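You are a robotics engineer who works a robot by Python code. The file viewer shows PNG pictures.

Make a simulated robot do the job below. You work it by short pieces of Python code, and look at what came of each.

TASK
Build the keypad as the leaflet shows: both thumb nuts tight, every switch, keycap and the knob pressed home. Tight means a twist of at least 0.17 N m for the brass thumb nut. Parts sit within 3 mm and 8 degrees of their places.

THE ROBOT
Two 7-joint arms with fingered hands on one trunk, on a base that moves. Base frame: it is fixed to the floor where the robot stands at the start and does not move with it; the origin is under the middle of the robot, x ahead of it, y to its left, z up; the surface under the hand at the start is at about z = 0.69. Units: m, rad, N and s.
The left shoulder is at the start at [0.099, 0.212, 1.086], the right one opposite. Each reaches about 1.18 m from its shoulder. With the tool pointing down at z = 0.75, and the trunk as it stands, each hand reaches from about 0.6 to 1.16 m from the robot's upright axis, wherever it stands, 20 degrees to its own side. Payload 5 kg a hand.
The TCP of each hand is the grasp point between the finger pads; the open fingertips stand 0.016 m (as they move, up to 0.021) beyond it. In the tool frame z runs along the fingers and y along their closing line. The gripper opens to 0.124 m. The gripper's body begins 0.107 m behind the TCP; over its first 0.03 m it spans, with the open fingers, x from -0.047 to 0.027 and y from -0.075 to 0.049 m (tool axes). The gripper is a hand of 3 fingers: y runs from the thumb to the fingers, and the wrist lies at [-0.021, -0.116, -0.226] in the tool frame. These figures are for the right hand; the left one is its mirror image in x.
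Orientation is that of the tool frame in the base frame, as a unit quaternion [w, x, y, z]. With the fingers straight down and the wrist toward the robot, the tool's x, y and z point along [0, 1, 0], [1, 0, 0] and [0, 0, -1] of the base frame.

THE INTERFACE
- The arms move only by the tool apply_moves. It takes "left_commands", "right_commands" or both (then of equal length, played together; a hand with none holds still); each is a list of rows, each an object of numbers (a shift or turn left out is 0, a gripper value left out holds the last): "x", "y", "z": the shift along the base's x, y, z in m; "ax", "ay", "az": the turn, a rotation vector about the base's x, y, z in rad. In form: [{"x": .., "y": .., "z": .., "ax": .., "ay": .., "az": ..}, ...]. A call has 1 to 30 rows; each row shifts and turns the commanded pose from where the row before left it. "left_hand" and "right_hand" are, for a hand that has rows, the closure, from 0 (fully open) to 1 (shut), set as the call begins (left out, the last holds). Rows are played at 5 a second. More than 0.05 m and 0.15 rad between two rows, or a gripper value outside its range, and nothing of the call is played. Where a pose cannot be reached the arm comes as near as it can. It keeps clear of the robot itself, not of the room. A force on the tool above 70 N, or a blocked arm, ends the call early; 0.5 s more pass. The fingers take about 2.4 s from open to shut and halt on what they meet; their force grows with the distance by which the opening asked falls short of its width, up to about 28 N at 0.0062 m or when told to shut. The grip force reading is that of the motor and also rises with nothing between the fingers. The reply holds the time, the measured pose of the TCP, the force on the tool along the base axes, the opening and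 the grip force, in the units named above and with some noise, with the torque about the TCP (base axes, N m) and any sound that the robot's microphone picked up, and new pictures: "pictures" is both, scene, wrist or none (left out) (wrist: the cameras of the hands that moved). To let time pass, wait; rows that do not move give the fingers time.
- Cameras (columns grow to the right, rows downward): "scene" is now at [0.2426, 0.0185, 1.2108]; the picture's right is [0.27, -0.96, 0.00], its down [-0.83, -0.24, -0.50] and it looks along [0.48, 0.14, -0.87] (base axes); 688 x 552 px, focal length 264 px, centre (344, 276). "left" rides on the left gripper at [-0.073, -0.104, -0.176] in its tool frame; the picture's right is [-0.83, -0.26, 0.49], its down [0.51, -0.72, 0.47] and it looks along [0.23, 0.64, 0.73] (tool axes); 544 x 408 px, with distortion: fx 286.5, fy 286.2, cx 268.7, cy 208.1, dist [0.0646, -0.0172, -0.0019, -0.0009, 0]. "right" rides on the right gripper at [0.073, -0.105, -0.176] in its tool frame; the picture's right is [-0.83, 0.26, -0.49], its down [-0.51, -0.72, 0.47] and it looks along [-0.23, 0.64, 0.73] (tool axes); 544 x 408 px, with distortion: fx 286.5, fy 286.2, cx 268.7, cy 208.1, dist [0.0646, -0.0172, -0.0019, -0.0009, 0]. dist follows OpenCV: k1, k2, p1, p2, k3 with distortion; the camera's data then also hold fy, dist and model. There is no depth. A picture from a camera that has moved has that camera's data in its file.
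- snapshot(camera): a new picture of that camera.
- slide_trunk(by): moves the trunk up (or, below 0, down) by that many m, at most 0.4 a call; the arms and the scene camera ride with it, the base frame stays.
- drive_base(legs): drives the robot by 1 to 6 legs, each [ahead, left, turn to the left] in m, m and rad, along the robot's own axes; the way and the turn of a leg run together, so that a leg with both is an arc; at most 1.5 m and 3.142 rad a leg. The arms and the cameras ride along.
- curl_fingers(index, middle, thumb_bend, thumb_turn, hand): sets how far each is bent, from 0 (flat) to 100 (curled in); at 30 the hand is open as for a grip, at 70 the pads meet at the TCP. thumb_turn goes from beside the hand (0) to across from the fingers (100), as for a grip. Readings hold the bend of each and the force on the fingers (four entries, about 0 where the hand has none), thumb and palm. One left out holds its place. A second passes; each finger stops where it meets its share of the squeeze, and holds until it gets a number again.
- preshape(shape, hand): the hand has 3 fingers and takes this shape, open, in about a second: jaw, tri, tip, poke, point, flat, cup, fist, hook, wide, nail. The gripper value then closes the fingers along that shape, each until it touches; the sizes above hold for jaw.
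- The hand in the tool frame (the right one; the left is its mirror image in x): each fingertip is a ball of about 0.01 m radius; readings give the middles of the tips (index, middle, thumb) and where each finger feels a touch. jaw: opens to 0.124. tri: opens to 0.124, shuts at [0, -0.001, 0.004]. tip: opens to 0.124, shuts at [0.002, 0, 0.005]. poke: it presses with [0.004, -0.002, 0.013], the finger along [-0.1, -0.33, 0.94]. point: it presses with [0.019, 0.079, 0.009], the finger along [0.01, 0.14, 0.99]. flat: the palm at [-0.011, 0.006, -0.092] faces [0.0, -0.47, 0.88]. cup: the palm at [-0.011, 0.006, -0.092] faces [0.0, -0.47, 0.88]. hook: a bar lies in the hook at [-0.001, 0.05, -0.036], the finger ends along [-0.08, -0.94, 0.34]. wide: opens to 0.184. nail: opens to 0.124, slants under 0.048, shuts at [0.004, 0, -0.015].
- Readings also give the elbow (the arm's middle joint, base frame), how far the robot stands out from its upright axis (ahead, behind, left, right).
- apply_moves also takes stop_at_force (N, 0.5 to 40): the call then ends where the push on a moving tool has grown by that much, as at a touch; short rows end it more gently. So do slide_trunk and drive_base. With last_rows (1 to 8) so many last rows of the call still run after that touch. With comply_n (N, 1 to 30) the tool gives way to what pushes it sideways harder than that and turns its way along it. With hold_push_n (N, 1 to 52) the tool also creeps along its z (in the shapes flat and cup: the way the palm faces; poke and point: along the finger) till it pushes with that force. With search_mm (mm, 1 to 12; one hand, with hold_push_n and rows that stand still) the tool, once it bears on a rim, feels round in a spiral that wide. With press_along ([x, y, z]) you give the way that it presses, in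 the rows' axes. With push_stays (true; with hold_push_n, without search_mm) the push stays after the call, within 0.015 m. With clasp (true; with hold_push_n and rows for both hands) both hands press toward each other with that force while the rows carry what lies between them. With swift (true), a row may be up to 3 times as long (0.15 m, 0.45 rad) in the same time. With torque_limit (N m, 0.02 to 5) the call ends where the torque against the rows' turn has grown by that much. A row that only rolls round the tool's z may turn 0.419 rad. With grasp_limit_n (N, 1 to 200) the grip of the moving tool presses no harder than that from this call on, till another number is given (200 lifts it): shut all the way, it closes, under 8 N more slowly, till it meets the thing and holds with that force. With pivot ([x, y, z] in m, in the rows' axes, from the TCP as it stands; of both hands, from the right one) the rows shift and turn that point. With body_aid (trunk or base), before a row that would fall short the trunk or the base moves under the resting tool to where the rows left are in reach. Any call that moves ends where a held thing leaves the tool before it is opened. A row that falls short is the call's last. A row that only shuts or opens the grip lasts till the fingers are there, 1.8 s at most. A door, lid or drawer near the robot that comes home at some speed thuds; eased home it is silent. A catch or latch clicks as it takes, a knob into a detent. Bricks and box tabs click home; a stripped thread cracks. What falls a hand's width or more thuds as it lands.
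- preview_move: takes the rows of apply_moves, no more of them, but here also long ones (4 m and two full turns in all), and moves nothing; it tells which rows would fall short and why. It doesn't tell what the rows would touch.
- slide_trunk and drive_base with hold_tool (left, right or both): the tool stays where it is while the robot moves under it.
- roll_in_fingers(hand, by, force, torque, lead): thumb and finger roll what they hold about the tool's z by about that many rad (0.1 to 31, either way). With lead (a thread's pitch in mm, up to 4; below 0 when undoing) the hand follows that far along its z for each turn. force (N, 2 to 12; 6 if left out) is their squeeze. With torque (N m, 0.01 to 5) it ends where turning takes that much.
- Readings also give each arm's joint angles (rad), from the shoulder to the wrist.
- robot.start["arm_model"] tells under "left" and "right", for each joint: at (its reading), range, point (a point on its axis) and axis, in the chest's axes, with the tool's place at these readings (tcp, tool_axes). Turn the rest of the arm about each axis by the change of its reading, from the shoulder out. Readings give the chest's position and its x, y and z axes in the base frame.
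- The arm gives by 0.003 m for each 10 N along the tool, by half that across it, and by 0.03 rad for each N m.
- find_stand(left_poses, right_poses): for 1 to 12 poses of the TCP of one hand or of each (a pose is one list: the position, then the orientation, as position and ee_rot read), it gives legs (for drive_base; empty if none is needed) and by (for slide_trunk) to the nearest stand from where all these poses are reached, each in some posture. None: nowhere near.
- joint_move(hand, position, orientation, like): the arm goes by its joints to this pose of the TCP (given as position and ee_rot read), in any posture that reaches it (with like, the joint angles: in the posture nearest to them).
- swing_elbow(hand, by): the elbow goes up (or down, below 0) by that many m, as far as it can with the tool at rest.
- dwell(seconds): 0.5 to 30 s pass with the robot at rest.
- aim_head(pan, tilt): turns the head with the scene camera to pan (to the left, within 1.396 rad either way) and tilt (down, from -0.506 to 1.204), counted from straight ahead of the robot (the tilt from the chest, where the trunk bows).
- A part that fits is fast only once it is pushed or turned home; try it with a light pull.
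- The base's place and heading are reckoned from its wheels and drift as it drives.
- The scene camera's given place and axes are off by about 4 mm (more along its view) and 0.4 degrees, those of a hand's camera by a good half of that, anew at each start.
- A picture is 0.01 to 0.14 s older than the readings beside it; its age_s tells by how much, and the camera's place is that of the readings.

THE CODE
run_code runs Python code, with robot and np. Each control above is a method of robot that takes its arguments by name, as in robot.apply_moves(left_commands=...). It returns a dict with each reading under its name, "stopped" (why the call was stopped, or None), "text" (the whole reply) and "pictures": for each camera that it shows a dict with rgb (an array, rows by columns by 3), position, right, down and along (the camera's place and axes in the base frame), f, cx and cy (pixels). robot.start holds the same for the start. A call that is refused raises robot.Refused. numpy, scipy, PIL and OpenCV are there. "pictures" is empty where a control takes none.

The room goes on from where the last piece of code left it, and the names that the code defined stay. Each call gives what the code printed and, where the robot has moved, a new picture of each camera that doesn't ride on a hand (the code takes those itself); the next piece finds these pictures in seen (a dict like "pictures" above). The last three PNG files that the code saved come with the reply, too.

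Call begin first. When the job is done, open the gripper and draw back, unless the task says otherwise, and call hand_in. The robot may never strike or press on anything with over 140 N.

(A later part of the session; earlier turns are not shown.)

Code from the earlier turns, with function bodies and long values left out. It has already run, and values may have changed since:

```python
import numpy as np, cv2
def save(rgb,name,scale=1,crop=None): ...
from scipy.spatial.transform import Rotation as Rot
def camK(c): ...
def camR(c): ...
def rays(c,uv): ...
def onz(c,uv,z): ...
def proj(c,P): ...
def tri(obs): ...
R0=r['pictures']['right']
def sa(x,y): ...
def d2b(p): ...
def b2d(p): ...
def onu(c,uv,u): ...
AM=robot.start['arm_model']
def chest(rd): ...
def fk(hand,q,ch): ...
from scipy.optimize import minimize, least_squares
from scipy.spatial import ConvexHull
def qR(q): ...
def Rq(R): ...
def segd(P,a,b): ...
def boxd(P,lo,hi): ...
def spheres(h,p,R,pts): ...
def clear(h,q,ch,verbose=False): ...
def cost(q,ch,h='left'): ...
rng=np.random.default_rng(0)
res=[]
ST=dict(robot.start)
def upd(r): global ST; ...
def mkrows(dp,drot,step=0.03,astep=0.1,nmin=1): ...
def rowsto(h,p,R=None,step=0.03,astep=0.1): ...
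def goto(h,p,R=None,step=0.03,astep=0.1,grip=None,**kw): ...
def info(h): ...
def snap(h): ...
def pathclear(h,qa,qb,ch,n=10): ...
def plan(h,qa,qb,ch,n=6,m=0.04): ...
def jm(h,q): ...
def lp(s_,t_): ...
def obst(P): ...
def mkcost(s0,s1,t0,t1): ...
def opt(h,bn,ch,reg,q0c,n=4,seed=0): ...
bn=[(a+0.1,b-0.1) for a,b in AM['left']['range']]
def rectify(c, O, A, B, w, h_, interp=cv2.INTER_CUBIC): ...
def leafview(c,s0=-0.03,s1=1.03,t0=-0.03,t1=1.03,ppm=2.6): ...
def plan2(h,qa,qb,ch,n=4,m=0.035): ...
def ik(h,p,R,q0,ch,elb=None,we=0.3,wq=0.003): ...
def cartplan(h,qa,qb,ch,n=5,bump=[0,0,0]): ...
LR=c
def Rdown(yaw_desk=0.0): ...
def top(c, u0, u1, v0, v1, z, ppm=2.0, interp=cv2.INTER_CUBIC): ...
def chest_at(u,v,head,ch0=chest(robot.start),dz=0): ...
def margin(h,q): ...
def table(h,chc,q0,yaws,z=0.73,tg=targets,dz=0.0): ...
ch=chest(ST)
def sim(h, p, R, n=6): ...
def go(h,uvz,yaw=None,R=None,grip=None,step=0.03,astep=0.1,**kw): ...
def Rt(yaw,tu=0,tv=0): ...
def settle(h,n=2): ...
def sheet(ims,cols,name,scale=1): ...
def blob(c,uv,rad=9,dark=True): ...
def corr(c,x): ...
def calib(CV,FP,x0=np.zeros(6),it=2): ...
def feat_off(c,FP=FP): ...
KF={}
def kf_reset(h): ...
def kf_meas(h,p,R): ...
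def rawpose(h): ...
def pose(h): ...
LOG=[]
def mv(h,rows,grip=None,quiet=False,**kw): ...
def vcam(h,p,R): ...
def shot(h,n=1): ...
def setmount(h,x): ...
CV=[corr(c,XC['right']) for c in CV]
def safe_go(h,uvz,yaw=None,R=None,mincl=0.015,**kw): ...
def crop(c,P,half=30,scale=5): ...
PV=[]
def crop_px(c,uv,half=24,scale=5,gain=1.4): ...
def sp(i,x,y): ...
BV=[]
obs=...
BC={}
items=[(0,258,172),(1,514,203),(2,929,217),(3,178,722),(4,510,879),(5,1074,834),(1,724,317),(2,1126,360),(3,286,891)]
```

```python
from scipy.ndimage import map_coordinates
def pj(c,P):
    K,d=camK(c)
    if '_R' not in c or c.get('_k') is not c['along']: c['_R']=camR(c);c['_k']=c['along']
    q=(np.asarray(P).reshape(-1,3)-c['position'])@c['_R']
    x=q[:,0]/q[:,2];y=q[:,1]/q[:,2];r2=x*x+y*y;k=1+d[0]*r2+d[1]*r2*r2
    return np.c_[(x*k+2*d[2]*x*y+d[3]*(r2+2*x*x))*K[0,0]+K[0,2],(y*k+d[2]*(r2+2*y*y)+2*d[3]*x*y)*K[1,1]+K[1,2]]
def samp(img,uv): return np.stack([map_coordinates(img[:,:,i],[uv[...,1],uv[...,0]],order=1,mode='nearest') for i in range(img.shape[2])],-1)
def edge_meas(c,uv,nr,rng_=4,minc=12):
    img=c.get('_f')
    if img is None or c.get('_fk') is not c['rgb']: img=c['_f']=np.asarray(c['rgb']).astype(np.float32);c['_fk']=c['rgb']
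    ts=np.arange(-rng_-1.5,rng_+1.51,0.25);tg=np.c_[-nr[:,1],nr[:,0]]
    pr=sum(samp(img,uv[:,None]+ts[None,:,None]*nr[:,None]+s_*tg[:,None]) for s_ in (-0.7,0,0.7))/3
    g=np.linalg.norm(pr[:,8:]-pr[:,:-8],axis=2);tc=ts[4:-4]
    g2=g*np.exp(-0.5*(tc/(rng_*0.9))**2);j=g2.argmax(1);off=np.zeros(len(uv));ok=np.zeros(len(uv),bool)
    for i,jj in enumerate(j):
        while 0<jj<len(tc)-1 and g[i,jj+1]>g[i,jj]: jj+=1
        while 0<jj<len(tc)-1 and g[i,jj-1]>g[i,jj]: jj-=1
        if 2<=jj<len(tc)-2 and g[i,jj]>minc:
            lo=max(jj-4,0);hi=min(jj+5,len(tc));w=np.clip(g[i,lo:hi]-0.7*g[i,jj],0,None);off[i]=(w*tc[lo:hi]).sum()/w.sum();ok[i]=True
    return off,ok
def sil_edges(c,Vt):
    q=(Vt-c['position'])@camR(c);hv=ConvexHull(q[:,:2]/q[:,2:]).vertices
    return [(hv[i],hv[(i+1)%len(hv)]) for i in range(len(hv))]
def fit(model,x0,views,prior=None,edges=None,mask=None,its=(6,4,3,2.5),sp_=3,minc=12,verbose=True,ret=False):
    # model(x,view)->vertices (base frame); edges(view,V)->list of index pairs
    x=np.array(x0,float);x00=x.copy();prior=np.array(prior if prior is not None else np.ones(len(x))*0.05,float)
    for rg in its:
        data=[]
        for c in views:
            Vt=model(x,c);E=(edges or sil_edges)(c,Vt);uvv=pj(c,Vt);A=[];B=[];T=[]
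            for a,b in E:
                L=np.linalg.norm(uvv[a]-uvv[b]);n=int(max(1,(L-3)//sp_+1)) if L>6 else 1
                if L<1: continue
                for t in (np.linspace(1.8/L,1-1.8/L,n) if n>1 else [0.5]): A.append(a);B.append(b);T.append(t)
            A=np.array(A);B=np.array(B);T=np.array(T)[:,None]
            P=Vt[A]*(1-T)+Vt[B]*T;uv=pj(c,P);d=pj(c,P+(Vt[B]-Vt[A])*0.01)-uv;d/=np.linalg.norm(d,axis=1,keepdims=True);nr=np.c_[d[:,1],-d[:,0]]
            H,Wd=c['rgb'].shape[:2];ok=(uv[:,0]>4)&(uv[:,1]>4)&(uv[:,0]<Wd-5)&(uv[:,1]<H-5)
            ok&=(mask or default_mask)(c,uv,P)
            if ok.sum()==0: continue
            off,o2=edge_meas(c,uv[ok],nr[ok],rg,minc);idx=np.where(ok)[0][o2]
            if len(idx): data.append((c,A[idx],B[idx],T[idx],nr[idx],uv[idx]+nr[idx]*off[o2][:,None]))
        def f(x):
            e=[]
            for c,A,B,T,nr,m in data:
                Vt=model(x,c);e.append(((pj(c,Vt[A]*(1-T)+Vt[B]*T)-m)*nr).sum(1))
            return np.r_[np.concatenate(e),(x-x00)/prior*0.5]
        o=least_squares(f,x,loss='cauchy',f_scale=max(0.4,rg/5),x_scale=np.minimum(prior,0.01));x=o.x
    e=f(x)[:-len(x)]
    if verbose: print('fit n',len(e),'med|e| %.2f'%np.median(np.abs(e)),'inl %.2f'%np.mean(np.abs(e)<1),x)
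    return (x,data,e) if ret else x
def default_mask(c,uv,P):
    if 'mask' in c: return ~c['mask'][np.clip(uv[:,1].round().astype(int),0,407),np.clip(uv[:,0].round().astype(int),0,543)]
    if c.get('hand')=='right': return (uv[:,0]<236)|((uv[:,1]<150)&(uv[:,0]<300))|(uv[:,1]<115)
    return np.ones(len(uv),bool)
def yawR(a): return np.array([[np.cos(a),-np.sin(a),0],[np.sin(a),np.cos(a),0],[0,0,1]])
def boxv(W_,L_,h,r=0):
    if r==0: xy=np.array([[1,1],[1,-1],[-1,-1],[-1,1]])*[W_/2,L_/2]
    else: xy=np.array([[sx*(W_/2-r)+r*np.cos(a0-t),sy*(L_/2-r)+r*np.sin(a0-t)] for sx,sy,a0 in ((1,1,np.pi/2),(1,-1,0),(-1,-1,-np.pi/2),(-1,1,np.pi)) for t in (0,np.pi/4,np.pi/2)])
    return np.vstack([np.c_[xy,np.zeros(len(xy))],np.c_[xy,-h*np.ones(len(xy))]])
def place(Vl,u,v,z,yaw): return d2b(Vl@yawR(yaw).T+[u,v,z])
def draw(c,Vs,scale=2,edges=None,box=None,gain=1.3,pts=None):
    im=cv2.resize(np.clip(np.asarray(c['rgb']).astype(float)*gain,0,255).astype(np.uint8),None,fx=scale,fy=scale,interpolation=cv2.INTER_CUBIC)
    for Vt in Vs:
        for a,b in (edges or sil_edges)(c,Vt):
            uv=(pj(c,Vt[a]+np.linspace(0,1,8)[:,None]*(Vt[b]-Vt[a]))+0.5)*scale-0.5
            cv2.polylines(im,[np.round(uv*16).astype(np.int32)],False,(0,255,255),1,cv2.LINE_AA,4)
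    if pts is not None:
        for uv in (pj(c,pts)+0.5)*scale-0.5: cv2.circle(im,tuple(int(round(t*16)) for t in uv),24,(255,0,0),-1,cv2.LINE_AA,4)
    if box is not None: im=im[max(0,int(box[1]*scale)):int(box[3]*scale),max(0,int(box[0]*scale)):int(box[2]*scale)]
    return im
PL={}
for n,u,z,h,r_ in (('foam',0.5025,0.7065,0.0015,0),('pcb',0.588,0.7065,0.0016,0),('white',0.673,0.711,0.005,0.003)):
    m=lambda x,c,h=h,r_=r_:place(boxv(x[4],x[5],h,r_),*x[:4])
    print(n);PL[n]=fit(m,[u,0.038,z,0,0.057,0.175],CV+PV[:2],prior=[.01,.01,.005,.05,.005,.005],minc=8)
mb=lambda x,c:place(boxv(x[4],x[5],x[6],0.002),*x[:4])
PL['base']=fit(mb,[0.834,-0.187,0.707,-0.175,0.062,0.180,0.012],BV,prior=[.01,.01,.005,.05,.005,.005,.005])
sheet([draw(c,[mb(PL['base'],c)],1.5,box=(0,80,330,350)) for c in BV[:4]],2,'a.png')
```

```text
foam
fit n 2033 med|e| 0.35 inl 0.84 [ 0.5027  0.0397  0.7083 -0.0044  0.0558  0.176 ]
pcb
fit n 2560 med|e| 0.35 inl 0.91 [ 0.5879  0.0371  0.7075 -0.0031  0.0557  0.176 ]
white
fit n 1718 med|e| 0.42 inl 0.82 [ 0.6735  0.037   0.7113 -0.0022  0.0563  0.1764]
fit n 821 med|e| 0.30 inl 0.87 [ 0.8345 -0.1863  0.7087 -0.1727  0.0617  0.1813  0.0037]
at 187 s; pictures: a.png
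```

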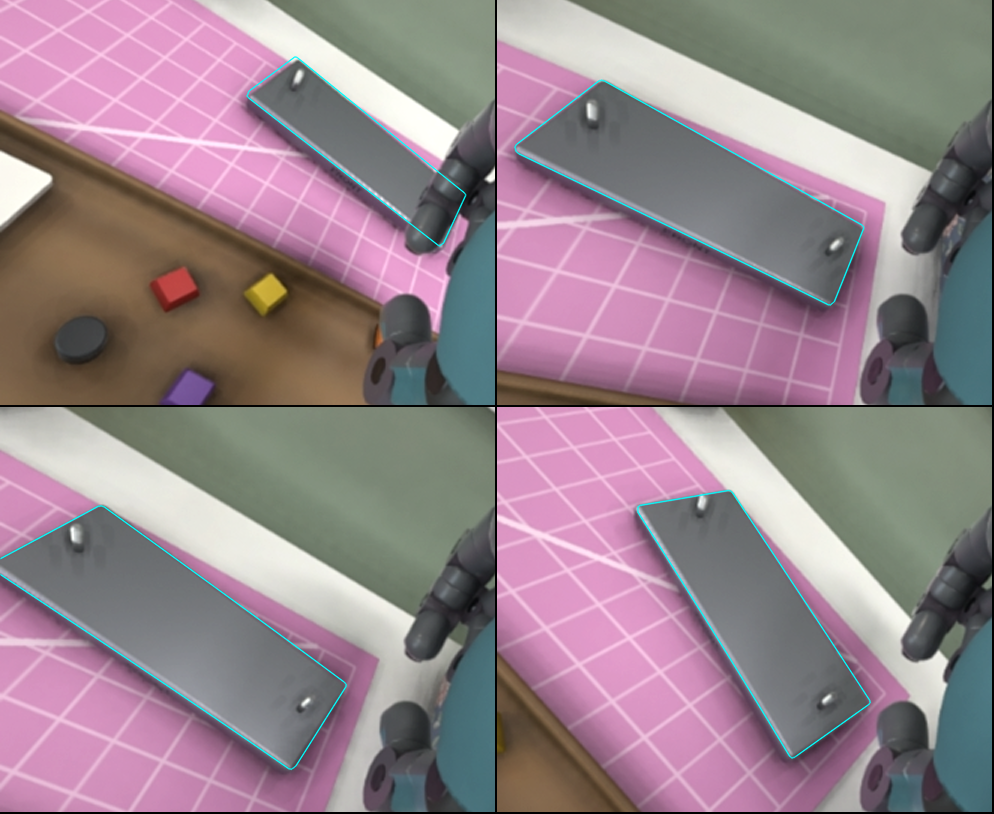

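```python
safe_go('right',[0.72,-0.17,0.775],0,mincl=0.005);safe_go('right',[0.60,-0.09,0.78],0)
TIP={};ims=[]
def grip(h,g,n=2,**kw): return mv(h,[dict(x=0)]*n,grip=g,**kw)
for shp in ('jaw','tip','nail'):
    upd(robot.preshape(shape=shp,hand='right'));TIP[shp]=[]
    for g in (0.4,0.5,0.6,0.7,0.8,0.85,0.9,0.95,1.0):
        grip('right',g,5);t=np.array(ST['right_fingertips']);TIP[shp].append((g,ST['right_finger_gap'],t,ST['right_bend']))
        print(shp,g,ST['right_finger_gap'],(t*1000).round(1).tolist(),ST['right_bend'])
        if g in (0.5,0.85):
            c=shot('right');p,R=c['tool'];im=draw(c,[],2,pts=p+t@R.T,box=(200,130,380,408));ims.append(im)
    grip('right',0.7,4)
sheet(ims,3,'a.png')
```

```text
jaw 0.4 0.0746 [[7.7, 47.0, 5.6], [-16.6, 47.0, 5.0], [-0.1, -48.1, 4.4]] [46.0, 46.0, 46.0, 99.0]
jaw 0.5 0.0621 [[9.2, 39.9, 4.7], [-16.0, 40.5, 4.8], [0.1, -41.6, 3.1]] [50.0, 50.0, 50.0, 100.0]
jaw 0.6 0.0493 [[8.4, 34.2, 5.2], [-15.9, 34.4, 5.1], [0.1, -35.6, 3.7]] [54.0, 54.0, 54.0, 100.0]
jaw 0.7 0.036 [[8.2, 28.5, 5.1], [-16.6, 28.3, 3.7], [0.0, -29.0, 4.0]] [58.0, 58.0, 59.0, 100.0]
jaw 0.8 0.0257 [[8.5, 21.8, 5.1], [-16.4, 21.7, 4.9], [-0.3, -23.2, 3.3]] [62.0, 62.0, 62.0, 100.0]
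jaw 0.85 0.0178 [[8.0, 18.8, 5.2], [-15.4, 18.6, 5.3], [-0.6, -20.1, 3.0]] [64.0, 64.0, 64.0, 100.0]
jaw 0.9 0.0111 [[9.1, 16.6, 4.8], [-15.9, 16.2, 4.7], [0.1, -17.1, 3.1]] [66.0, 66.0, 66.0, 100.0]
jaw 0.95 0.0053 [[7.9, 12.0, 5.1], [-15.8, 11.6, 4.0], [-0.3, -14.1, 4.1]] [68.0, 69.0, 68.0, 100.0]
jaw 1.0 0.0 [[5.7, 7.4, 4.5], [-14.9, 3.7, 3.5], [-2.1, -4.3, 1.9]] [70.0, 72.0, 71.0, 100.0]
tip 0.4 0.0748 [[-0.6, 46.4, 4.7], [-13.0, -3.8, -56.0], [0.7, -47.8, 4.6]] [45.0, 93.0, 46.0, 100.0]
tip 0.5 0.0607 [[0.1, 40.2, 5.1], [-12.7, -4.4, -57.4], [0.5, -41.1, 2.2]] [50.0, 93.0, 51.0, 100.0]
tip 0.6 0.0501 [[1.2, 34.4, 5.6], [-13.6, -3.9, -56.1], [-0.1, -35.1, 3.8]] [53.0, 93.0, 54.0, 100.0]
tip 0.7 0.0351 [[0.7, 28.0, 5.2], [-12.5, -3.6, -57.2], [0.9, -28.9, 3.3]] [57.0, 93.0, 59.0, 100.0]
tip 0.8 0.025 [[2.1, 22.3, 5.3], [-13.0, -4.9, -57.6], [-0.4, -23.5, 3.5]] [61.0, 93.0, 62.0, 100.0]
tip 0.85 0.0172 [[2.1, 19.0, 4.7], [-12.9, -4.5, -57.3], [-0.4, -20.1, 4.5]] [63.0, 93.0, 65.0, 100.0]
tip 0.9 0.0123 [[2.3, 15.9, 5.6], [-12.9, -4.5, -57.3], [0.0, -16.8, 4.1]] [65.0, 93.0, 66.0, 100.0]
tip 0.95 0.0052 [[2.5, 13.4, 5.9], [-12.9, -4.5, -57.3], [1.2, -13.9, 3.5]] [66.0, 93.0, 68.0, 100.0]
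tip 1.0 0.0001 [[3.8, 6.5, 5.8], [-12.3, -5.0, -70.1], [-1.6, -6.5, 3.3]] [68.0, 100.0, 70.0, 100.0]
nail 0.4 0.0726 [[-0.4, 46.6, 5.7], [-12.5, -4.1, -55.9], [-0.4, -47.7, 3.3]] [45.0, 93.0, 46.0, 100.0]
nail 0.5 0.0623 [[1.3, 41.1, -3.3], [-12.9, -4.1, -57.4], [0.1, -41.5, -4.9]] [53.0, 93.0, 45.0, 100.0]
nail 0.6 0.0497 [[3.3, 34.9, -13.0], [-12.9, -4.1, -57.4], [1.1, -35.3, -15.1]] [62.0, 93.0, 44.0, 100.0]
nail 0.7 0.0371 [[2.7, 28.6, -15.8], [-12.9, -4.1, -57.4], [3.5, -29.2, -17.2]] [70.0, 93.0, 50.0, 100.0]
nail 0.8 0.0259 [[5.5, 22.4, -13.9], [-13.0, -4.2, -56.2], [3.3, -23.4, -15.6]] [72.0, 93.0, 50.0, 100.0]
nail 0.85 0.0177 [[4.7, 18.4, -13.7], [-13.3, -3.5, -57.1], [3.9, -20.4, -17.3]] [72.0, 93.0, 50.0, 100.0]
nail 0.9 0.0116 [[4.6, 16.4, -15.6], [-13.3, -3.5, -57.1], [3.5, -16.3, -15.2]] [73.0, 93.0, 50.0, 100.0]
nail 0.95 0.0058 [[5.8, 12.7, -13.9], [-13.3, -3.5, -57.1], [3.0, -13.9, -15.8]] [74.0, 93.0, 50.0, 100.0]
nail 1.0 0.0 [[5.0, 7.6, -15.9], [-13.1, -4.5, -69.3], [2.8, -7.5, -17.0]] [76.0, 100.0, 55.0, 100.0]
at 244 s; pictures: scene, a.png
```

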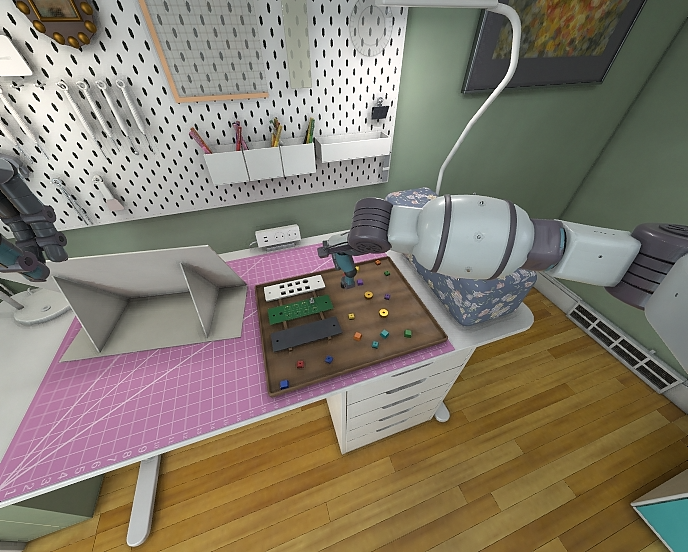

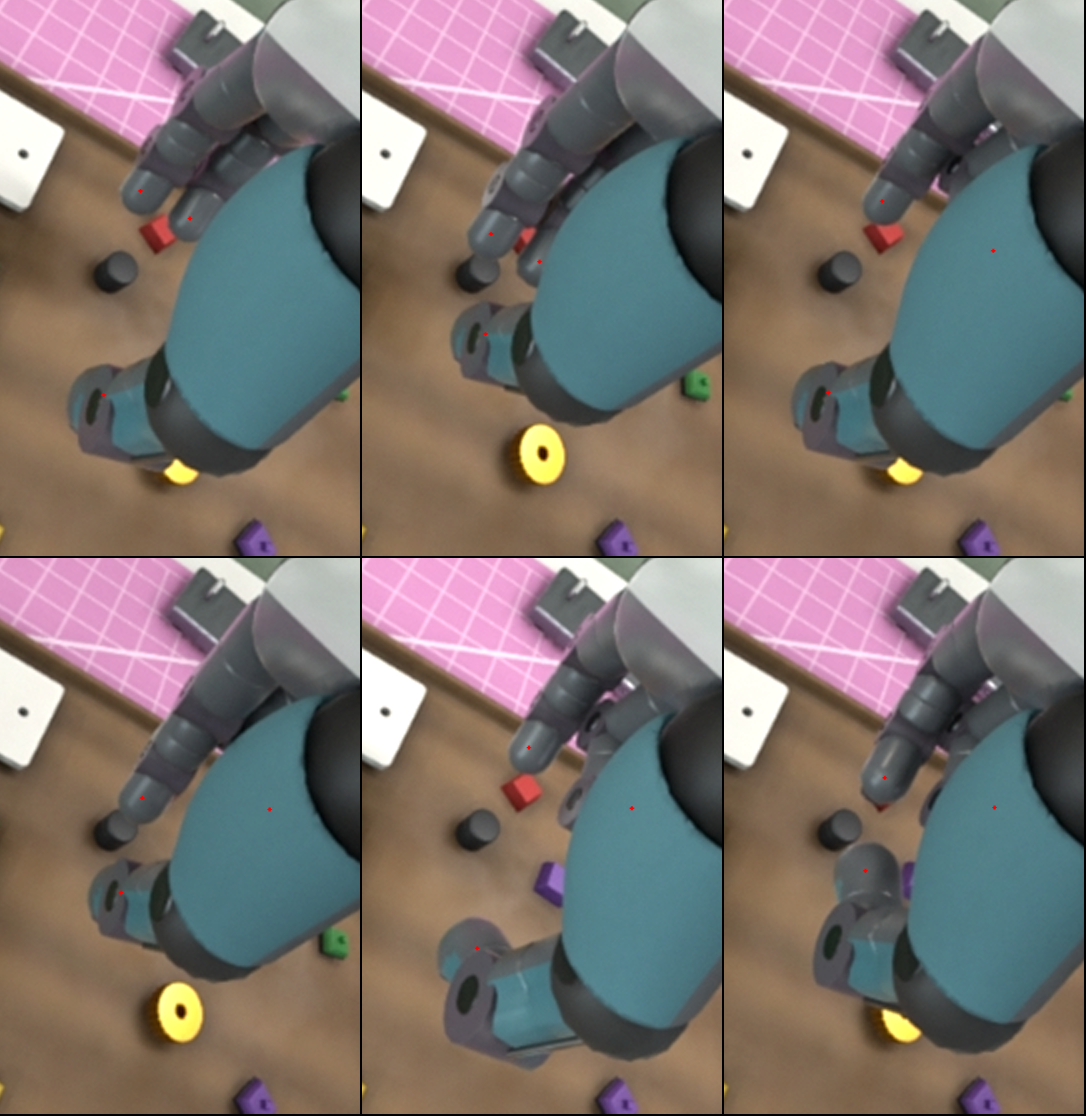

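```python
upd(robot.preshape(shape='jaw',hand='right'));grip('right',0.85,4)
safe_go('right',[0.58,-0.095,0.725],0)
def fmean(h,s=0.6):
    r=upd(robot.dwell(seconds=s));return np.array(r[h+'_wrist_force'])
def probe(h,dz=0.0005,n=30,lim=2.5,verbose=True):
    # step down, reading the mean force after every step
    F0=fmean(h,1.0);out=[]
    for i in range(n):
        mv(h,[dict(z=-dz),dict(z=0)]);F=fmean(h)-F0;out.append((pose(h)[0][2],F[2]))
        if abs(F[2])>lim: break
    if verbose: print([(round(a,4),round(b,1)) for a,b in out],ST[h+'_finger forces'])
    return out
r=mv('right',[dict(z=-0.002)]*12,stop_at_force=2);print(r['text'])
```

```text
STOPPED: stopped in row 8 (right hand): the force on the tool changed by as much as was asked; the commanded pose now lies on the row's line, as far along as the tool got
time_s: 250.7
left_position: [0.3171, 0.4715, 1.0686]
left_ee_rot: [0.001, 0.562, 0.827, -0.001]
left_wrist_force: [0.2, 0.0, -0.9]
left_ft_torque: [-0.01, 0.0, -0.03]
left_finger_gap: 0.0137
left_grasp_force: 0.1
left_shape: jaw
left_bend: [66.0, 66.0, 65.0, 100.0]
left_finger forces: [0.0, 0.0, 0.1, 0.0, 0.0, 0.0]
left_fingertips: [[-0.0083, 0.0164, 0.0049], [0.0153, 0.0161, 0.0048], [0.0003, -0.0175, 0.0032]]
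left_joint angles: [1.58, 0.99, -0.407, 2.367, 1.127, -2.009, 1.021]
left_elbow: [0.0008, 0.7244, 1.01]
right_position: [0.5804, 0.0943, 0.7132]
right_ee_rot: [-0.001, 0.583, 0.812, -0.001]
right_wrist_force: [0.4, -0.2, 0.5]
right_ft_torque: [0.0, 0.0, 0.01]
right_finger_gap: 0.0197
right_grasp_force: 0.1
right_shape: jaw
right_bend: [64.0, 64.0, 64.0, 100.0]
right_finger forces: [0.1, 0.0, 0.1, 0.1, 0.0, 0.0]
right_fingertips: [[0.0091, 0.0189, 0.005], [-0.0146, 0.0186, 0.0047], [0.0003, -0.0198, 0.0026]]
right_joint angles: [1.728, 0.871, -1.466, 1.96, 0.639, -1.162, 1.175]
right_elbow: [0.3466, -0.3825, 0.9957]
right joints allow a turn about the tool's z of: [1.92, -3.84]
trunk travel left (down, up): [-0.325, 0.238]
robot x, y, heading: [-0.1766, 0.0536, 0.255]
stands out: [0.812, 0.289, 0.698, 0.636]
chest position: [-0.1052, 0.0729, 1.1458]
chest axes: [[0.8047, 0.2089, -0.5557], [-0.2513, 0.9679, 0.0], [0.5379, 0.1397, 0.8314]]
head pan, tilt: [-0.248, 0.75]
stopped in row 8 (right hand): the force on the tool changed by as much as was asked; the commanded pose now lies on the row's line, as far along as the tool got
at 251 s; pictures: scene
```

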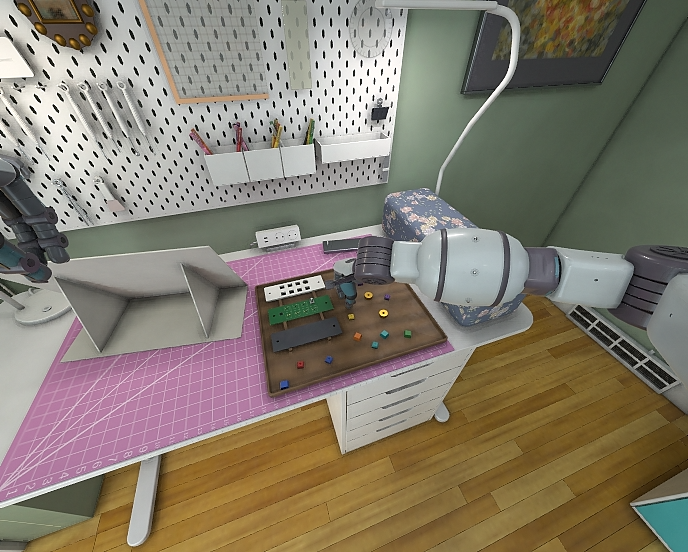

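```python
def kf_reset(h):
    p,R=rawpose(h)
    KF[h]=dict(p=p,R=R,vp=np.ones(3)*0.0007**2,vr=0.0025**2,last=p.copy())
def mv(h,rows,grip=None,quiet=False,**kw):
    a={h+'_commands':rows}
    if grip is not None: a[h+'_hand']=float(grip)
    r=upd(robot.apply_moves(**a,**kw));LOG.append((h,rows,kw,r['text']))
    k=KF[h];k['vp']=np.ones(3)*k['vp'];p,R=rawpose(h);dist=0;p0=k['p'].copy()
    for w in rows:
        d=np.array([w.get(x,0) for x in 'xyz'],float);dr=np.array([w.get(x,0) for x in ('ax','ay','az')],float)
        k['p']=k['p']+d;k['R']=Rot.from_rotvec(dr).as_matrix()@k['R'];dist+=np.linalg.norm(d)+0.1*np.linalg.norm(dr)
    special=r['stopped'] or any(x in kw for x in ('hold_push_n','comply_n','pivot','body_aid'))
    ep=np.linalg.norm(p-k['p']);er=np.linalg.norm(Rot.from_matrix(R@k['R'].T).as_rotvec())
    vertical=np.linalg.norm((k['p']-p0)[:2])<1e-6 and not any(x in kw for x in ('comply_n','search_mm','pivot','body_aid','press_along'))
    if special and vertical and np.linalg.norm((p-k['p'])[:2])<0.003 and er<0.02:
        k['p'][2]=p[2];k['vp'][2]=0.0012**2;k['last']=p.copy()
    elif special or ep>0.008 or er>0.03:
        if not special: print('  (pose off by',round(ep,4),round(er,3),')')
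        R_=k['R'];vr=k['vr'];kf_reset(h)
        if er<0.009 and 'comply_n' not in kw: KF[h]['R']=R_;KF[h]['vr']=vr
    else:
        k['vp']=k['vp']+(0.00003+0.002*dist)**2;k['vr']+=(0.0001+0.003*dist)**2
        if np.linalg.norm(p-k['last'])>0.0004 and np.linalg.norm(ST[h+'_wrist_force'])<2: kf_meas(h,p,R);k['last']=p.copy()
    if r['stopped'] and not quiet: print('STOPPED:',r['stopped'][:200])
    snd=[l for l in r['text'].split('\n') if 'sound' in l.lower() or 'heard' in l.lower()]
    if snd: print('  SOUND',snd)
    return r
def anchor(h,n=6,a=0.003):
    for i in range(n): mv(h,[dict(z=a*(-1)**i)])
mv('right',[dict(z=0.003)]);anchor('right',10)
print(b2d(pose('right')[0]))
o=probe('right',0.0005,16,5)
mv('right',[dict(z=0.01)]*3);info('right')
```

```text
[ 0.5796 -0.0954  0.716 ]
[(np.float64(0.7155), np.float64(0.5)), (np.float64(0.715), np.float64(0.1)), (np.float64(0.7145), np.float64(-0.9)), (np.float64(0.714), np.float64(0.1)), (np.float64(0.7135), np.float64(-1.0)), (np.float64(0.713), np.float64(0.1)), (np.float64(0.7125), np.float64(2.0)), (np.float64(0.712), np.float64(2.7)), (np.float64(0.7115), np.float64(3.8)), (np.float64(0.711), np.float64(4.2)), (np.float64(0.7105), np.float64(4.5)), (np.float64(0.71), np.float64(6.8))] [0.7, 0.0, 0.0, 0.0, 5.5, 0.0]
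right t 271.7 desk [ 0.5797 -0.0953  0.74  ] base [0.5799 0.094  0.74  ] F [0.1, 0.1, 0.9] gap 0.0185 ff [0.0, 0.0, 0.0, 0.0, 0.1, 0.1] elbow [ 0.2087 -0.4759  1.0065] q [1.754, 0.88, -1.445, 1.984, 0.677, -1.196, 1.161] (np.float64(0.066), 'bolster', 'fore')
at 272 s; pictures: scene
```

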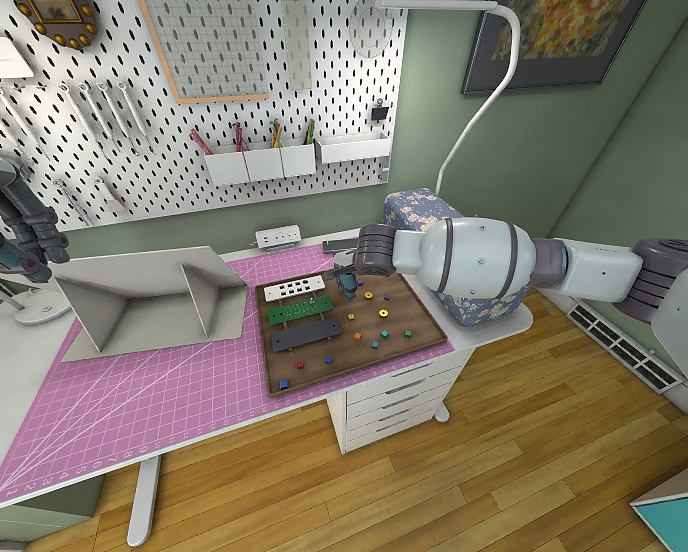

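```python
safe_go('right',[0.72,-0.17,0.76],-0.17,mincl=0.005);safe_go('right',[0.8345,-0.186,0.745],-0.1727,mincl=0.005);anchor('right',6)
def touch(h,dz=0.0005,n=30,lim=0.8):
    out=[]
    for i in range(n):
        mv(h,[dict(z=-dz),dict(z=0)]);ff=np.array(ST[h+'_finger forces']);out.append((round(float(pose(h)[0][2]),4),round(float(ff[:5].sum()),1)))
        if ff.max()>lim: break
    print(out[-5:],ff);return out
go('right',[0.8345,-0.186,0.728]);o=touch('right',0.0005,24,3.0)
mv('right',[dict(z=0.01)]*3)
def cyl(r,z0,z1,n=16): 
    a=np.arange(n)*2*np.pi/n;xy=np.c_[np.cos(a),np.sin(a)]*r
    return np.vstack([np.c_[xy,np.full(n,z1)],np.c_[xy,np.full(n,z0)]])
B=PL['base']
ims=[]
for i,s_ in [(0,1),(1,1),(2,1),(3,1),(4,1),(5,1),(1,-1),(2,-1),(3,-1)]:
    Vt=place(cyl(0.0025,0,0.017)+[0,0.074*s_,0],*B[:4]);uv=pj(BV[i],Vt.mean(0))[0].round()
    ims.append(draw(BV[i],[Vt],8,box=(uv[0]-16,uv[1]-16,uv[0]+16,uv[1]+16)))
sheet(ims,4,'a.png')
```

```text
[(0.7259, 0.9), (0.7254, 0.1), (0.7249, 2.0), (0.7244, 1.9), (0.7239, 3.5)] [0.1 0.  0.1 0.1 3.2 0.1]
at 284 s; pictures: scene, a.png
```

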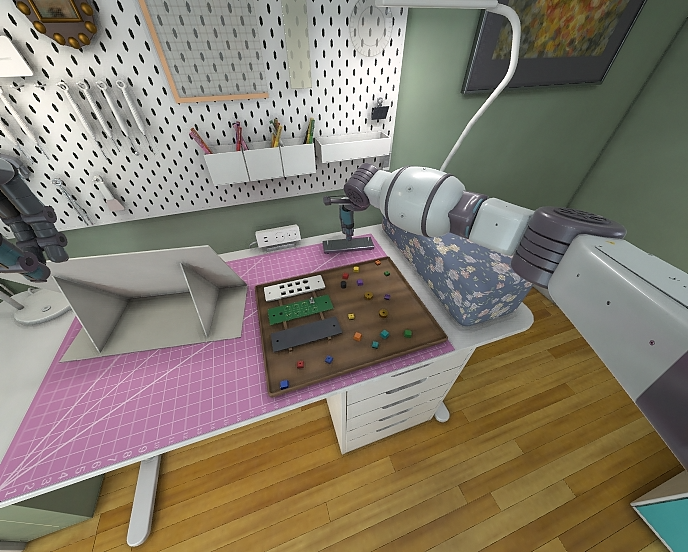

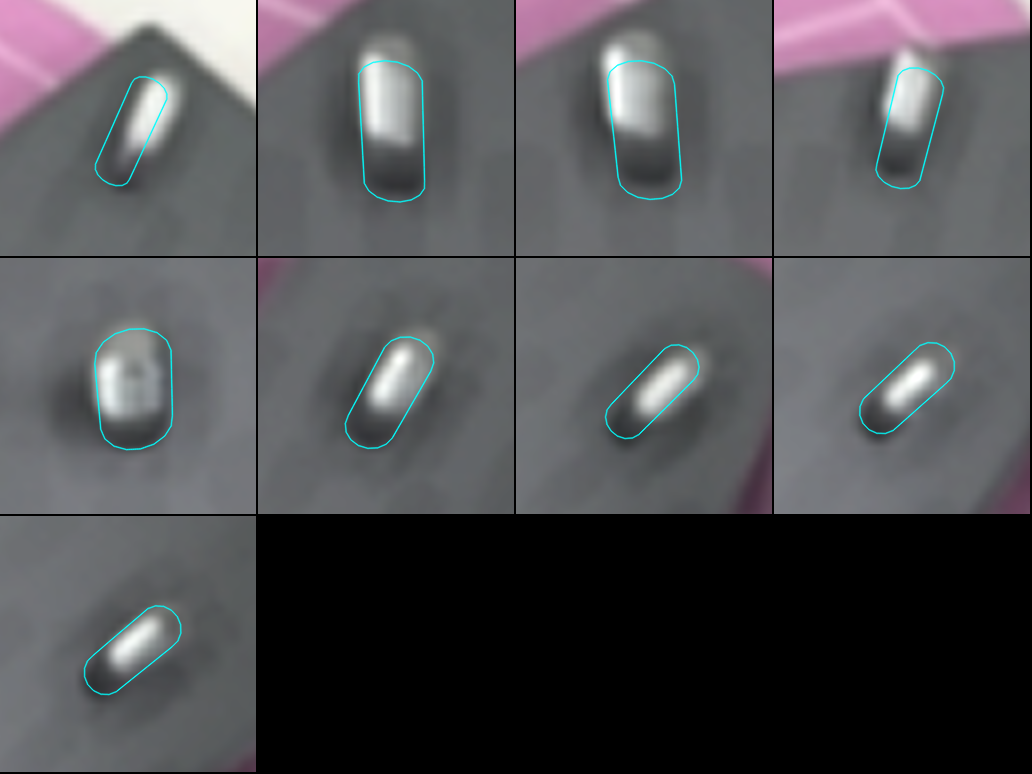

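```python
def default_mask(c,uv,P):
    if 'mask' in c: return ~c['mask'][np.clip(uv[:,1].round().astype(int),0,407),np.clip(uv[:,0].round().astype(int),0,543)]
    if c.get('hand')=='right': return (uv[:,0]<226)|((uv[:,1]<190)&(uv[:,0]<255))|((uv[:,1]<150)&(uv[:,0]<275))|(uv[:,1]<115)
    return np.ones(len(uv),bool)
REF=[]
for z in (0.755,0.74):
    go('right',[B[0],B[1],z],B[3],grip=0.55);settle('right',4);REF.append(shot('right',4))
def top_edges(c,Vt):
    n=len(Vt)//2;return [(i,(i+1)%n) for i in range(n)]
sheet([draw(c,[place(boxv(0.062,0.182,0.01,0.002),*B[:4])]+[place(cyl(0.0025,0,0.019)+[0,0.074,0],*B[:4])],2,box=(60,120,330,350)) for c in REF],2,'b.png')
safe_go('right',[0.8,-0.17,0.77],-0.1,mincl=0.005)
F=PL['foam']
safe_go('right',[F[0],F[1],0.77],F[3],grip=0.44);go('right',[F[0],F[1],0.74]);settle('right');ca=shot('right',2)
mp=lambda x,c,h=0.0015,r_=0:place(boxv(0.056,0.176,h,r_),*x[:4])
x=fit(mp,F[:4],[ca],prior=[.01,.01,.0005,.05],minc=8)
save(draw(ca,[mp(x,ca)],2),'a.png');info('right')
```

```text
fit n 77 med|e| 0.10 inl 1.00 [ 0.5017  0.0391  0.7074 -0.0035]
right t 291.9 desk [0.5024 0.0388 0.7402] base [0.464  0.1965 0.7402] F [-0.1, -0.7, 0.0] gap 0.0674 ff [0.0, 0.0, 0.0, 0.0, 0.0, 0.0] elbow [ 0.2687 -0.4068  0.9771] q [1.74, 0.682, -1.501, 2.138, 0.557, -1.463, 1.414] (np.float64(0.076), 'bolster', 'fore')
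at 292 s; pictures: scene, b.png, a.png
```

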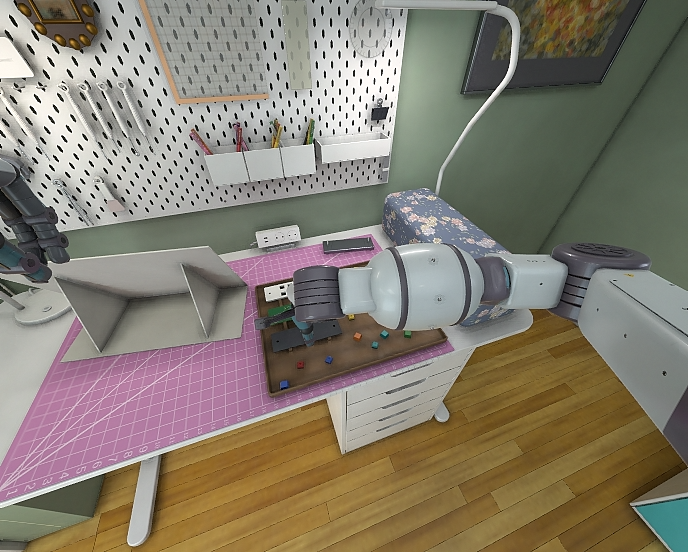

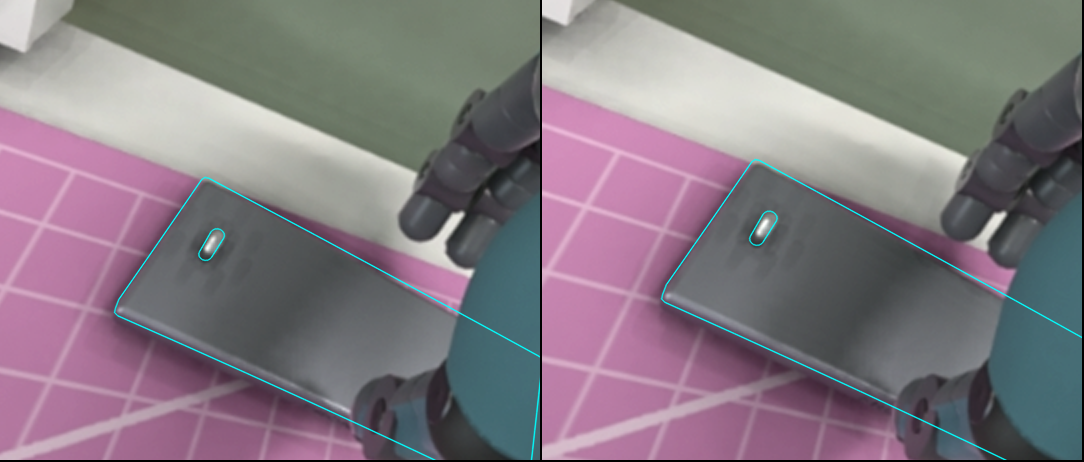

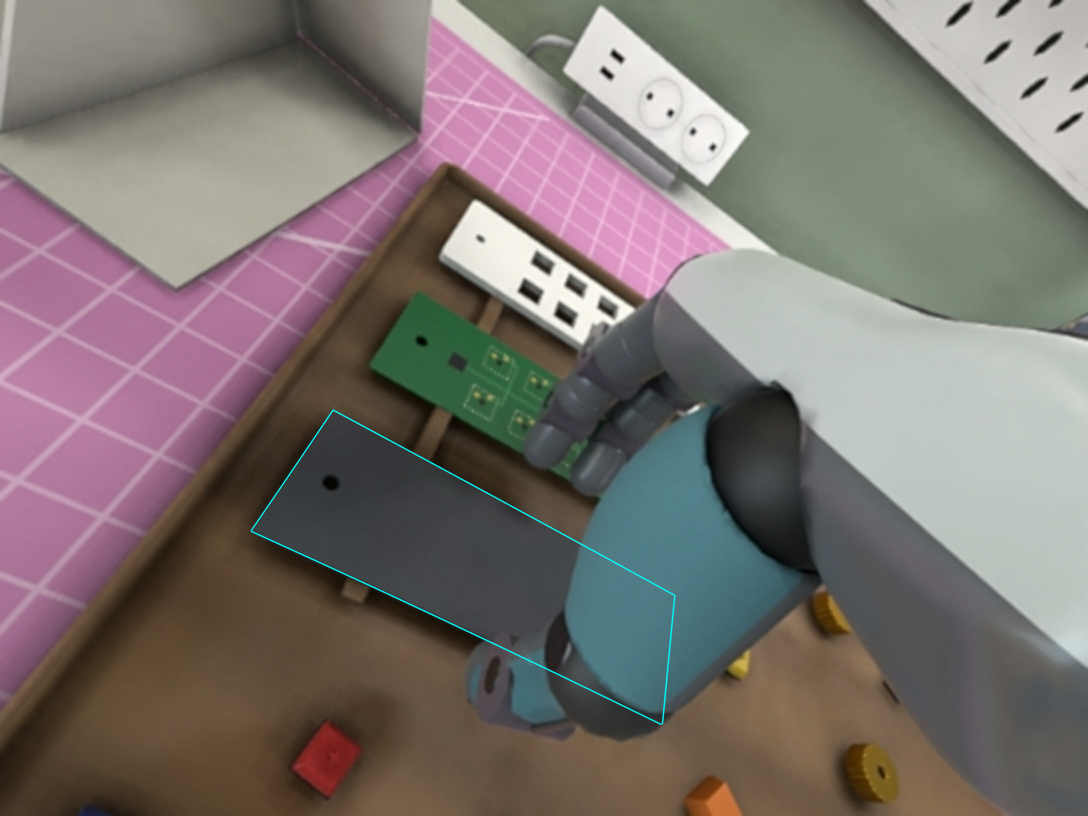

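```python
def intool(c,P):
    p,R=c['tool'];return (np.asarray(P)-p)@R
def fromtool(c,Pt):
    p,R=c['tool'];return np.asarray(Pt)@R.T+p
RF=np.array([[0,1,0],[1,0,0],[0,0,-1.]]) # part axes (u,v,z) -> tool axes
def held(Vl):
    # x: centre in tool frame (3), small rotation about the tool axes (3)
    return lambda x,c:fromtool(c,Rot.from_rotvec(x[3:6]).apply(Vl@RF.T)+x[:3])
go('right',[0.5022,0.0395,0.716],F[3],step=0.008);o=touch('right',0.0005,10,0.5);mv('right',[dict(z=0.0008)]);settle('right')
c1=shot('right',2);x=fit(mp,F[:4],[c1],prior=[.01,.01,.0005,.05],minc=8)
r=grip('right',1.0,6,grasp_limit_n=8);print(r['right_finger_gap'],r['right_finger forces'],r['right_fingertips'],r['right_grasp_force'])
r=grip('right',1.0,5);print(r['right_finger_gap'],r['right_finger forces'],r['right_fingertips'],r['right_grasp_force'])
c2=shot('right',2);mh=held(boxv(0.056,0.176,0.0015))
x0=np.r_[intool(c2,d2b(x[:3])),0,0,0];xh=fit(mh,x0,[c2],prior=[.003,.003,.002,.03,.03,.03],minc=8)
mv('right',[dict(z=0.004)]*5);settle('right');c3=shot('right',2);xh=fit(mh,xh,[c3],prior=[.003,.003,.002,.03,.03,.03],minc=8);info('right')
sheet([draw(c,[mh(xh,c)],2,box=(90,150,330,400)) for c in (c2,c3)],2,'a.png')
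```

```text
[(0.7139, 0.1), (0.7133, 0.3), (0.7128, 0.2), (0.7123, 0.3), (0.7118, 1.0)] [0.1 0.9 0.  0.  0.  0. ]
fit n 71 med|e| 0.11 inl 0.99 [ 0.5015  0.0384  0.708  -0.0005]
0.0515 [4.9, 2.5, 0.1, 0.0, 7.1, 0.0] [[0.0082, 0.0354, 0.0049], [-0.0157, 0.0361, 0.0037], [-0.0002, -0.0377, 0.004]] 8.2
0.0514 [5.0, 2.5, 0.0, 0.0, 7.3, 0.0] [[0.0082, 0.0354, 0.0049], [-0.0157, 0.0361, 0.0037], [-0.0002, -0.0377, 0.004]] 8.3
fit n 71 med|e| 0.10 inl 1.00 [-0.0016 -0.0021  0.0048 -0.0025  0.0076 -0.0023]
fit n 72 med|e| 0.14 inl 1.00 [-0.0016 -0.003   0.0039 -0.0267 -0.0078 -0.0047]
right t 302.8 desk [0.5029 0.04   0.7328] base [0.4641 0.1978 0.7328] F [0.0, -0.6, -0.1] gap 0.0508 ff [4.9, 2.2, 0.0, 0.0, 6.7, 0.0] elbow [ 0.2676 -0.4026  0.9724] q [1.726, 0.677, -1.504, 2.128, 0.541, -1.457, 1.415] (np.float64(0.073), 'bolster', 'fore')
at 303 s; pictures: scene, a.png
```

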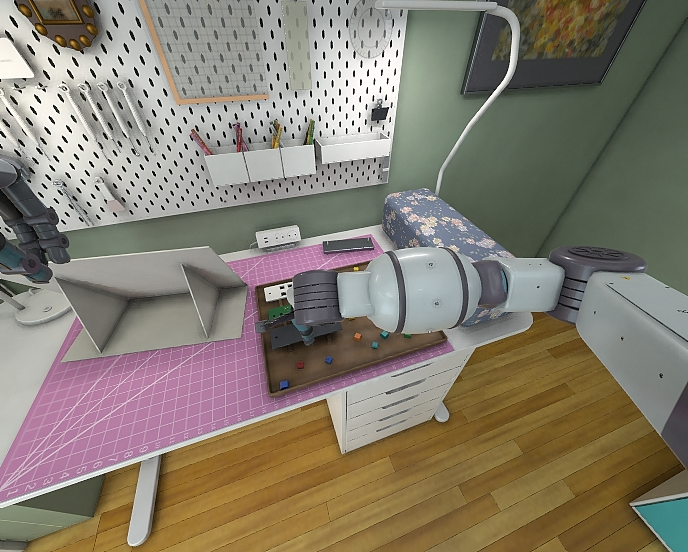

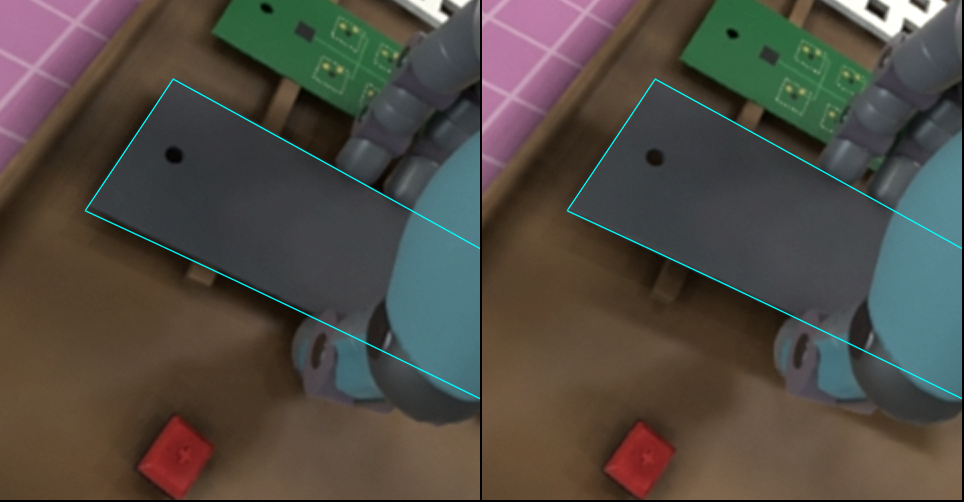

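```python
def fit_held(Vl,xinit,c,prior,holes=(),minc=8,verbose=True,hrad=9):
    mh=held(Vl);x,data,e=fit(mh,xinit,[c],prior=np.array(prior)*3,minc=minc,verbose=False,ret=True)
    hm=held(np.array(holes)) if len(holes) else None
    hb=[blob(c,uv,hrad) for uv in pj(c,hm(x,c))] if hm else []
    _,A,B_,T,nr,m=data[0]
    def f(x):
        Vt=mh(x,c);e=((pj(c,Vt[A]*(1-T)+Vt[B_]*T)-m)*nr).sum(1)/0.5
        eh=[(pj(c,P)[0]-b)/0.12 for P,b in zip(hm(x,c),hb) if b is not None] if hm else []
        return np.r_[e,np.ravel(eh),(x-xinit)/np.array(prior)]
    o=least_squares(f,x,loss='soft_l1',f_scale=1.0,x_scale=np.minimum(prior,0.01))
    sd=np.sqrt(np.diag(np.linalg.inv(o.jac.T@o.jac)))
    if verbose: print('held',o.x*1000,'sd',(sd*1000).round(2),'rms',np.sqrt(np.mean((o.fun[:len(A)]*0.5)**2)).round(2),'hole res',(o.fun[len(A):-6]*0.12).round(2),hb)
    return o.x
Vf=boxv(0.056,0.176,0.0015);HL=[[0,0.074,-0.0007]]
for c in (c1,c2):
    z_t=c['tool'][0][2]-0.7075
    xa=fit_held(Vf,np.array([-0.0016,-0.001,z_t,0,0,0]),c,[.003,.003,.0003,.002,.002,.02],HL)
for pr in ([.0005,.001,.0005,.01,.02,.01],[.003,.003,.003,.05,.05,.05]):
    xb=fit_held(Vf,xa,c3,pr,HL)
print(fit(mh,xa,[c2],prior=[.003,.003,.0001,.001,.001,.03],minc=8,verbose=False)*1000)
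sheet([np.clip(crop_px(c,(200,260),80,3,2.0),0,255) for c in (c2,c3)],2,'a.png')
```

```text
held [-1.4149 -1.2272  5.0646 -0.194   0.4891 -2.9417] sd [0.06 0.19 0.26 1.91 1.98 2.67] rms 0.26 hole res [-0.05  0.23] [array([176.7105, 226.7599])]
held [-1.5312 -2.065   4.8393 -1.1687  1.307   1.1401] sd [0.06 0.22 0.37 2.36 2.46 2.77] rms 0.26 hole res [-0.    0.26] [array([176.5614, 227.2283])]
held [ -1.6008  -2.8572   4.5022 -23.2342   2.6594  -6.3218] sd [0.06 0.31 0.58 9.94 9.11 3.61] rms 0.24 hole res [-0.03  0.39] [array([175.9452, 228.3957])]
held [ -1.612   -3.1951   3.4372 -21.5859  -6.8978  -4.629 ] sd [ 0.07  0.53  1.26 12.76 11.62  3.97] rms 0.22 hole res [-0.01  0.41] [array([175.9452, 228.3957])]
[-1.5539 -2.0642  4.8169 -1.3914  1.5294 -0.0232]
at 303 s; pictures: a.png
```

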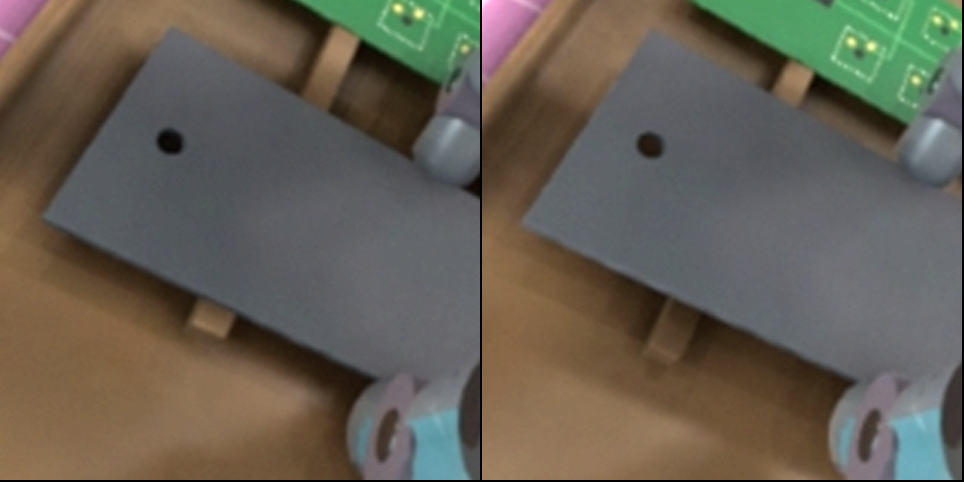

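```python
mv('right',[dict(z=0.012)]*3)
safe_go('right',[0.72,-0.17,0.768],-0.1727,step=0.02,astep=0.05);safe_go('right',[B[0],B[1],0.765],B[3],mincl=0.005,step=0.015);settle('right');info('right')
c4=shot('right',2);xb=fit_held(Vf,xa,c4,[.003,.003,.003,.05,.05,.05],HL)
def armsph(h):
    q=np.array(ST[h+'_joint angles']);p,R,pts=fk(h,q,chest(ST));return spheres(h,p,R,pts)[:2]
def obscost(G,SR,rR):
    def cost(q,ch,h):
        p,R,pts=fk(h,q,ch);c=vcam(h,p,R)
        d=G-c['position'];qq=d@camR(c); zz=np.maximum(qq[:,2],0.03)
        uv=np.c_[qq[:,0]/zz*286+269,qq[:,1]/zz*286+208]
        out=np.maximum(np.array([315,30])-uv,0)+np.maximum(uv-np.array([520,380]),0)
        S,r,n=spheres(h,p,R,pts);M=clear(h,q,ch)
        M2=np.linalg.norm(S[:,None]-SR[None],axis=2)-r[:,None]-rR[None]
        M3=S[:,2]-r-0.74
        dist=np.linalg.norm(d,axis=1).mean();el=-d[:,2].mean()/dist
        return dist*10+3*el+np.sum(out**2)/2000+4000*(np.sum(np.minimum(M-0.03,0)**2)+np.sum(np.minimum(M2-0.04,0)**2)+np.sum(np.minimum(M3-0.015,0)**2))
    return cost
G=place(boxv(0.062,0.182,0.03),B[0],B[1],0.735,B[3]);SR,rR=armsph('right');SR=SR-[0,0,0.02]
cst=obscost(G,SR,rR);ch=chest(ST);bn=[(a+0.2,b-0.2) for a,b in AM['left']['range']];res=[]
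rng=np.random.default_rng(1)
for i in range(6):
    q0=np.array([1.3,0.7,-0.5,1.6,1.0,-0.8,0.8])+rng.normal(size=7)*0.3*(i>0)
    o=minimize(cst,q0,args=(ch,'left'),bounds=bn,method='SLSQP',options=dict(maxiter=80));res.append((o.fun,o.x))
res.sort(key=lambda t:t[0])
for f,q in res[:4]:
    p,R,pts=fk('left',q,ch);c=vcam('left',p,R)
    print(round(f,2),q.round(2),clear('left',q,ch,True));print('  tcp',b2d(p),'cam',b2d(c['position']),'elbow',b2d(pts[3]),'wrist',b2d(pts[5]),'z',b2d(R[:,2]),'y',b2d(R[:,1]),pj(c,G[:4]).round().tolist())
```

```text
STOPPED: stopped in row 6 (right hand): the held thing left the tool; the commanded pose is now the measured one
Traceback (most recent call last):
  File "code50", line 3, in <module>
    safe_go('right',[0.72,-0.17,0.768],-0.1727,step=0.02,astep=0.05);safe_go('right',[B[0],B[1],0.765],B[3],mincl=0.005,step=0.015);settle('right');info('right')
                                                                     ~~~~~~~^^^^^^^^^^^^^^^^^^^^^^^^^^^^^^^^^^^^^^^^^^^^^^^^^^^^^^^
  File "code38", line 12, in safe_go
    if r['stopped']: raise RuntimeError('stopped '+r['stopped'])
                     ^^^^^^^^^^^^^^^^^^^^^^^^^^^^^^^^^^^^^^^^^^^
RuntimeError: stopped stopped in row 6 (right hand): the held thing left the tool; the commanded pose is now the measured one
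at 309 s; pictures: scene
```

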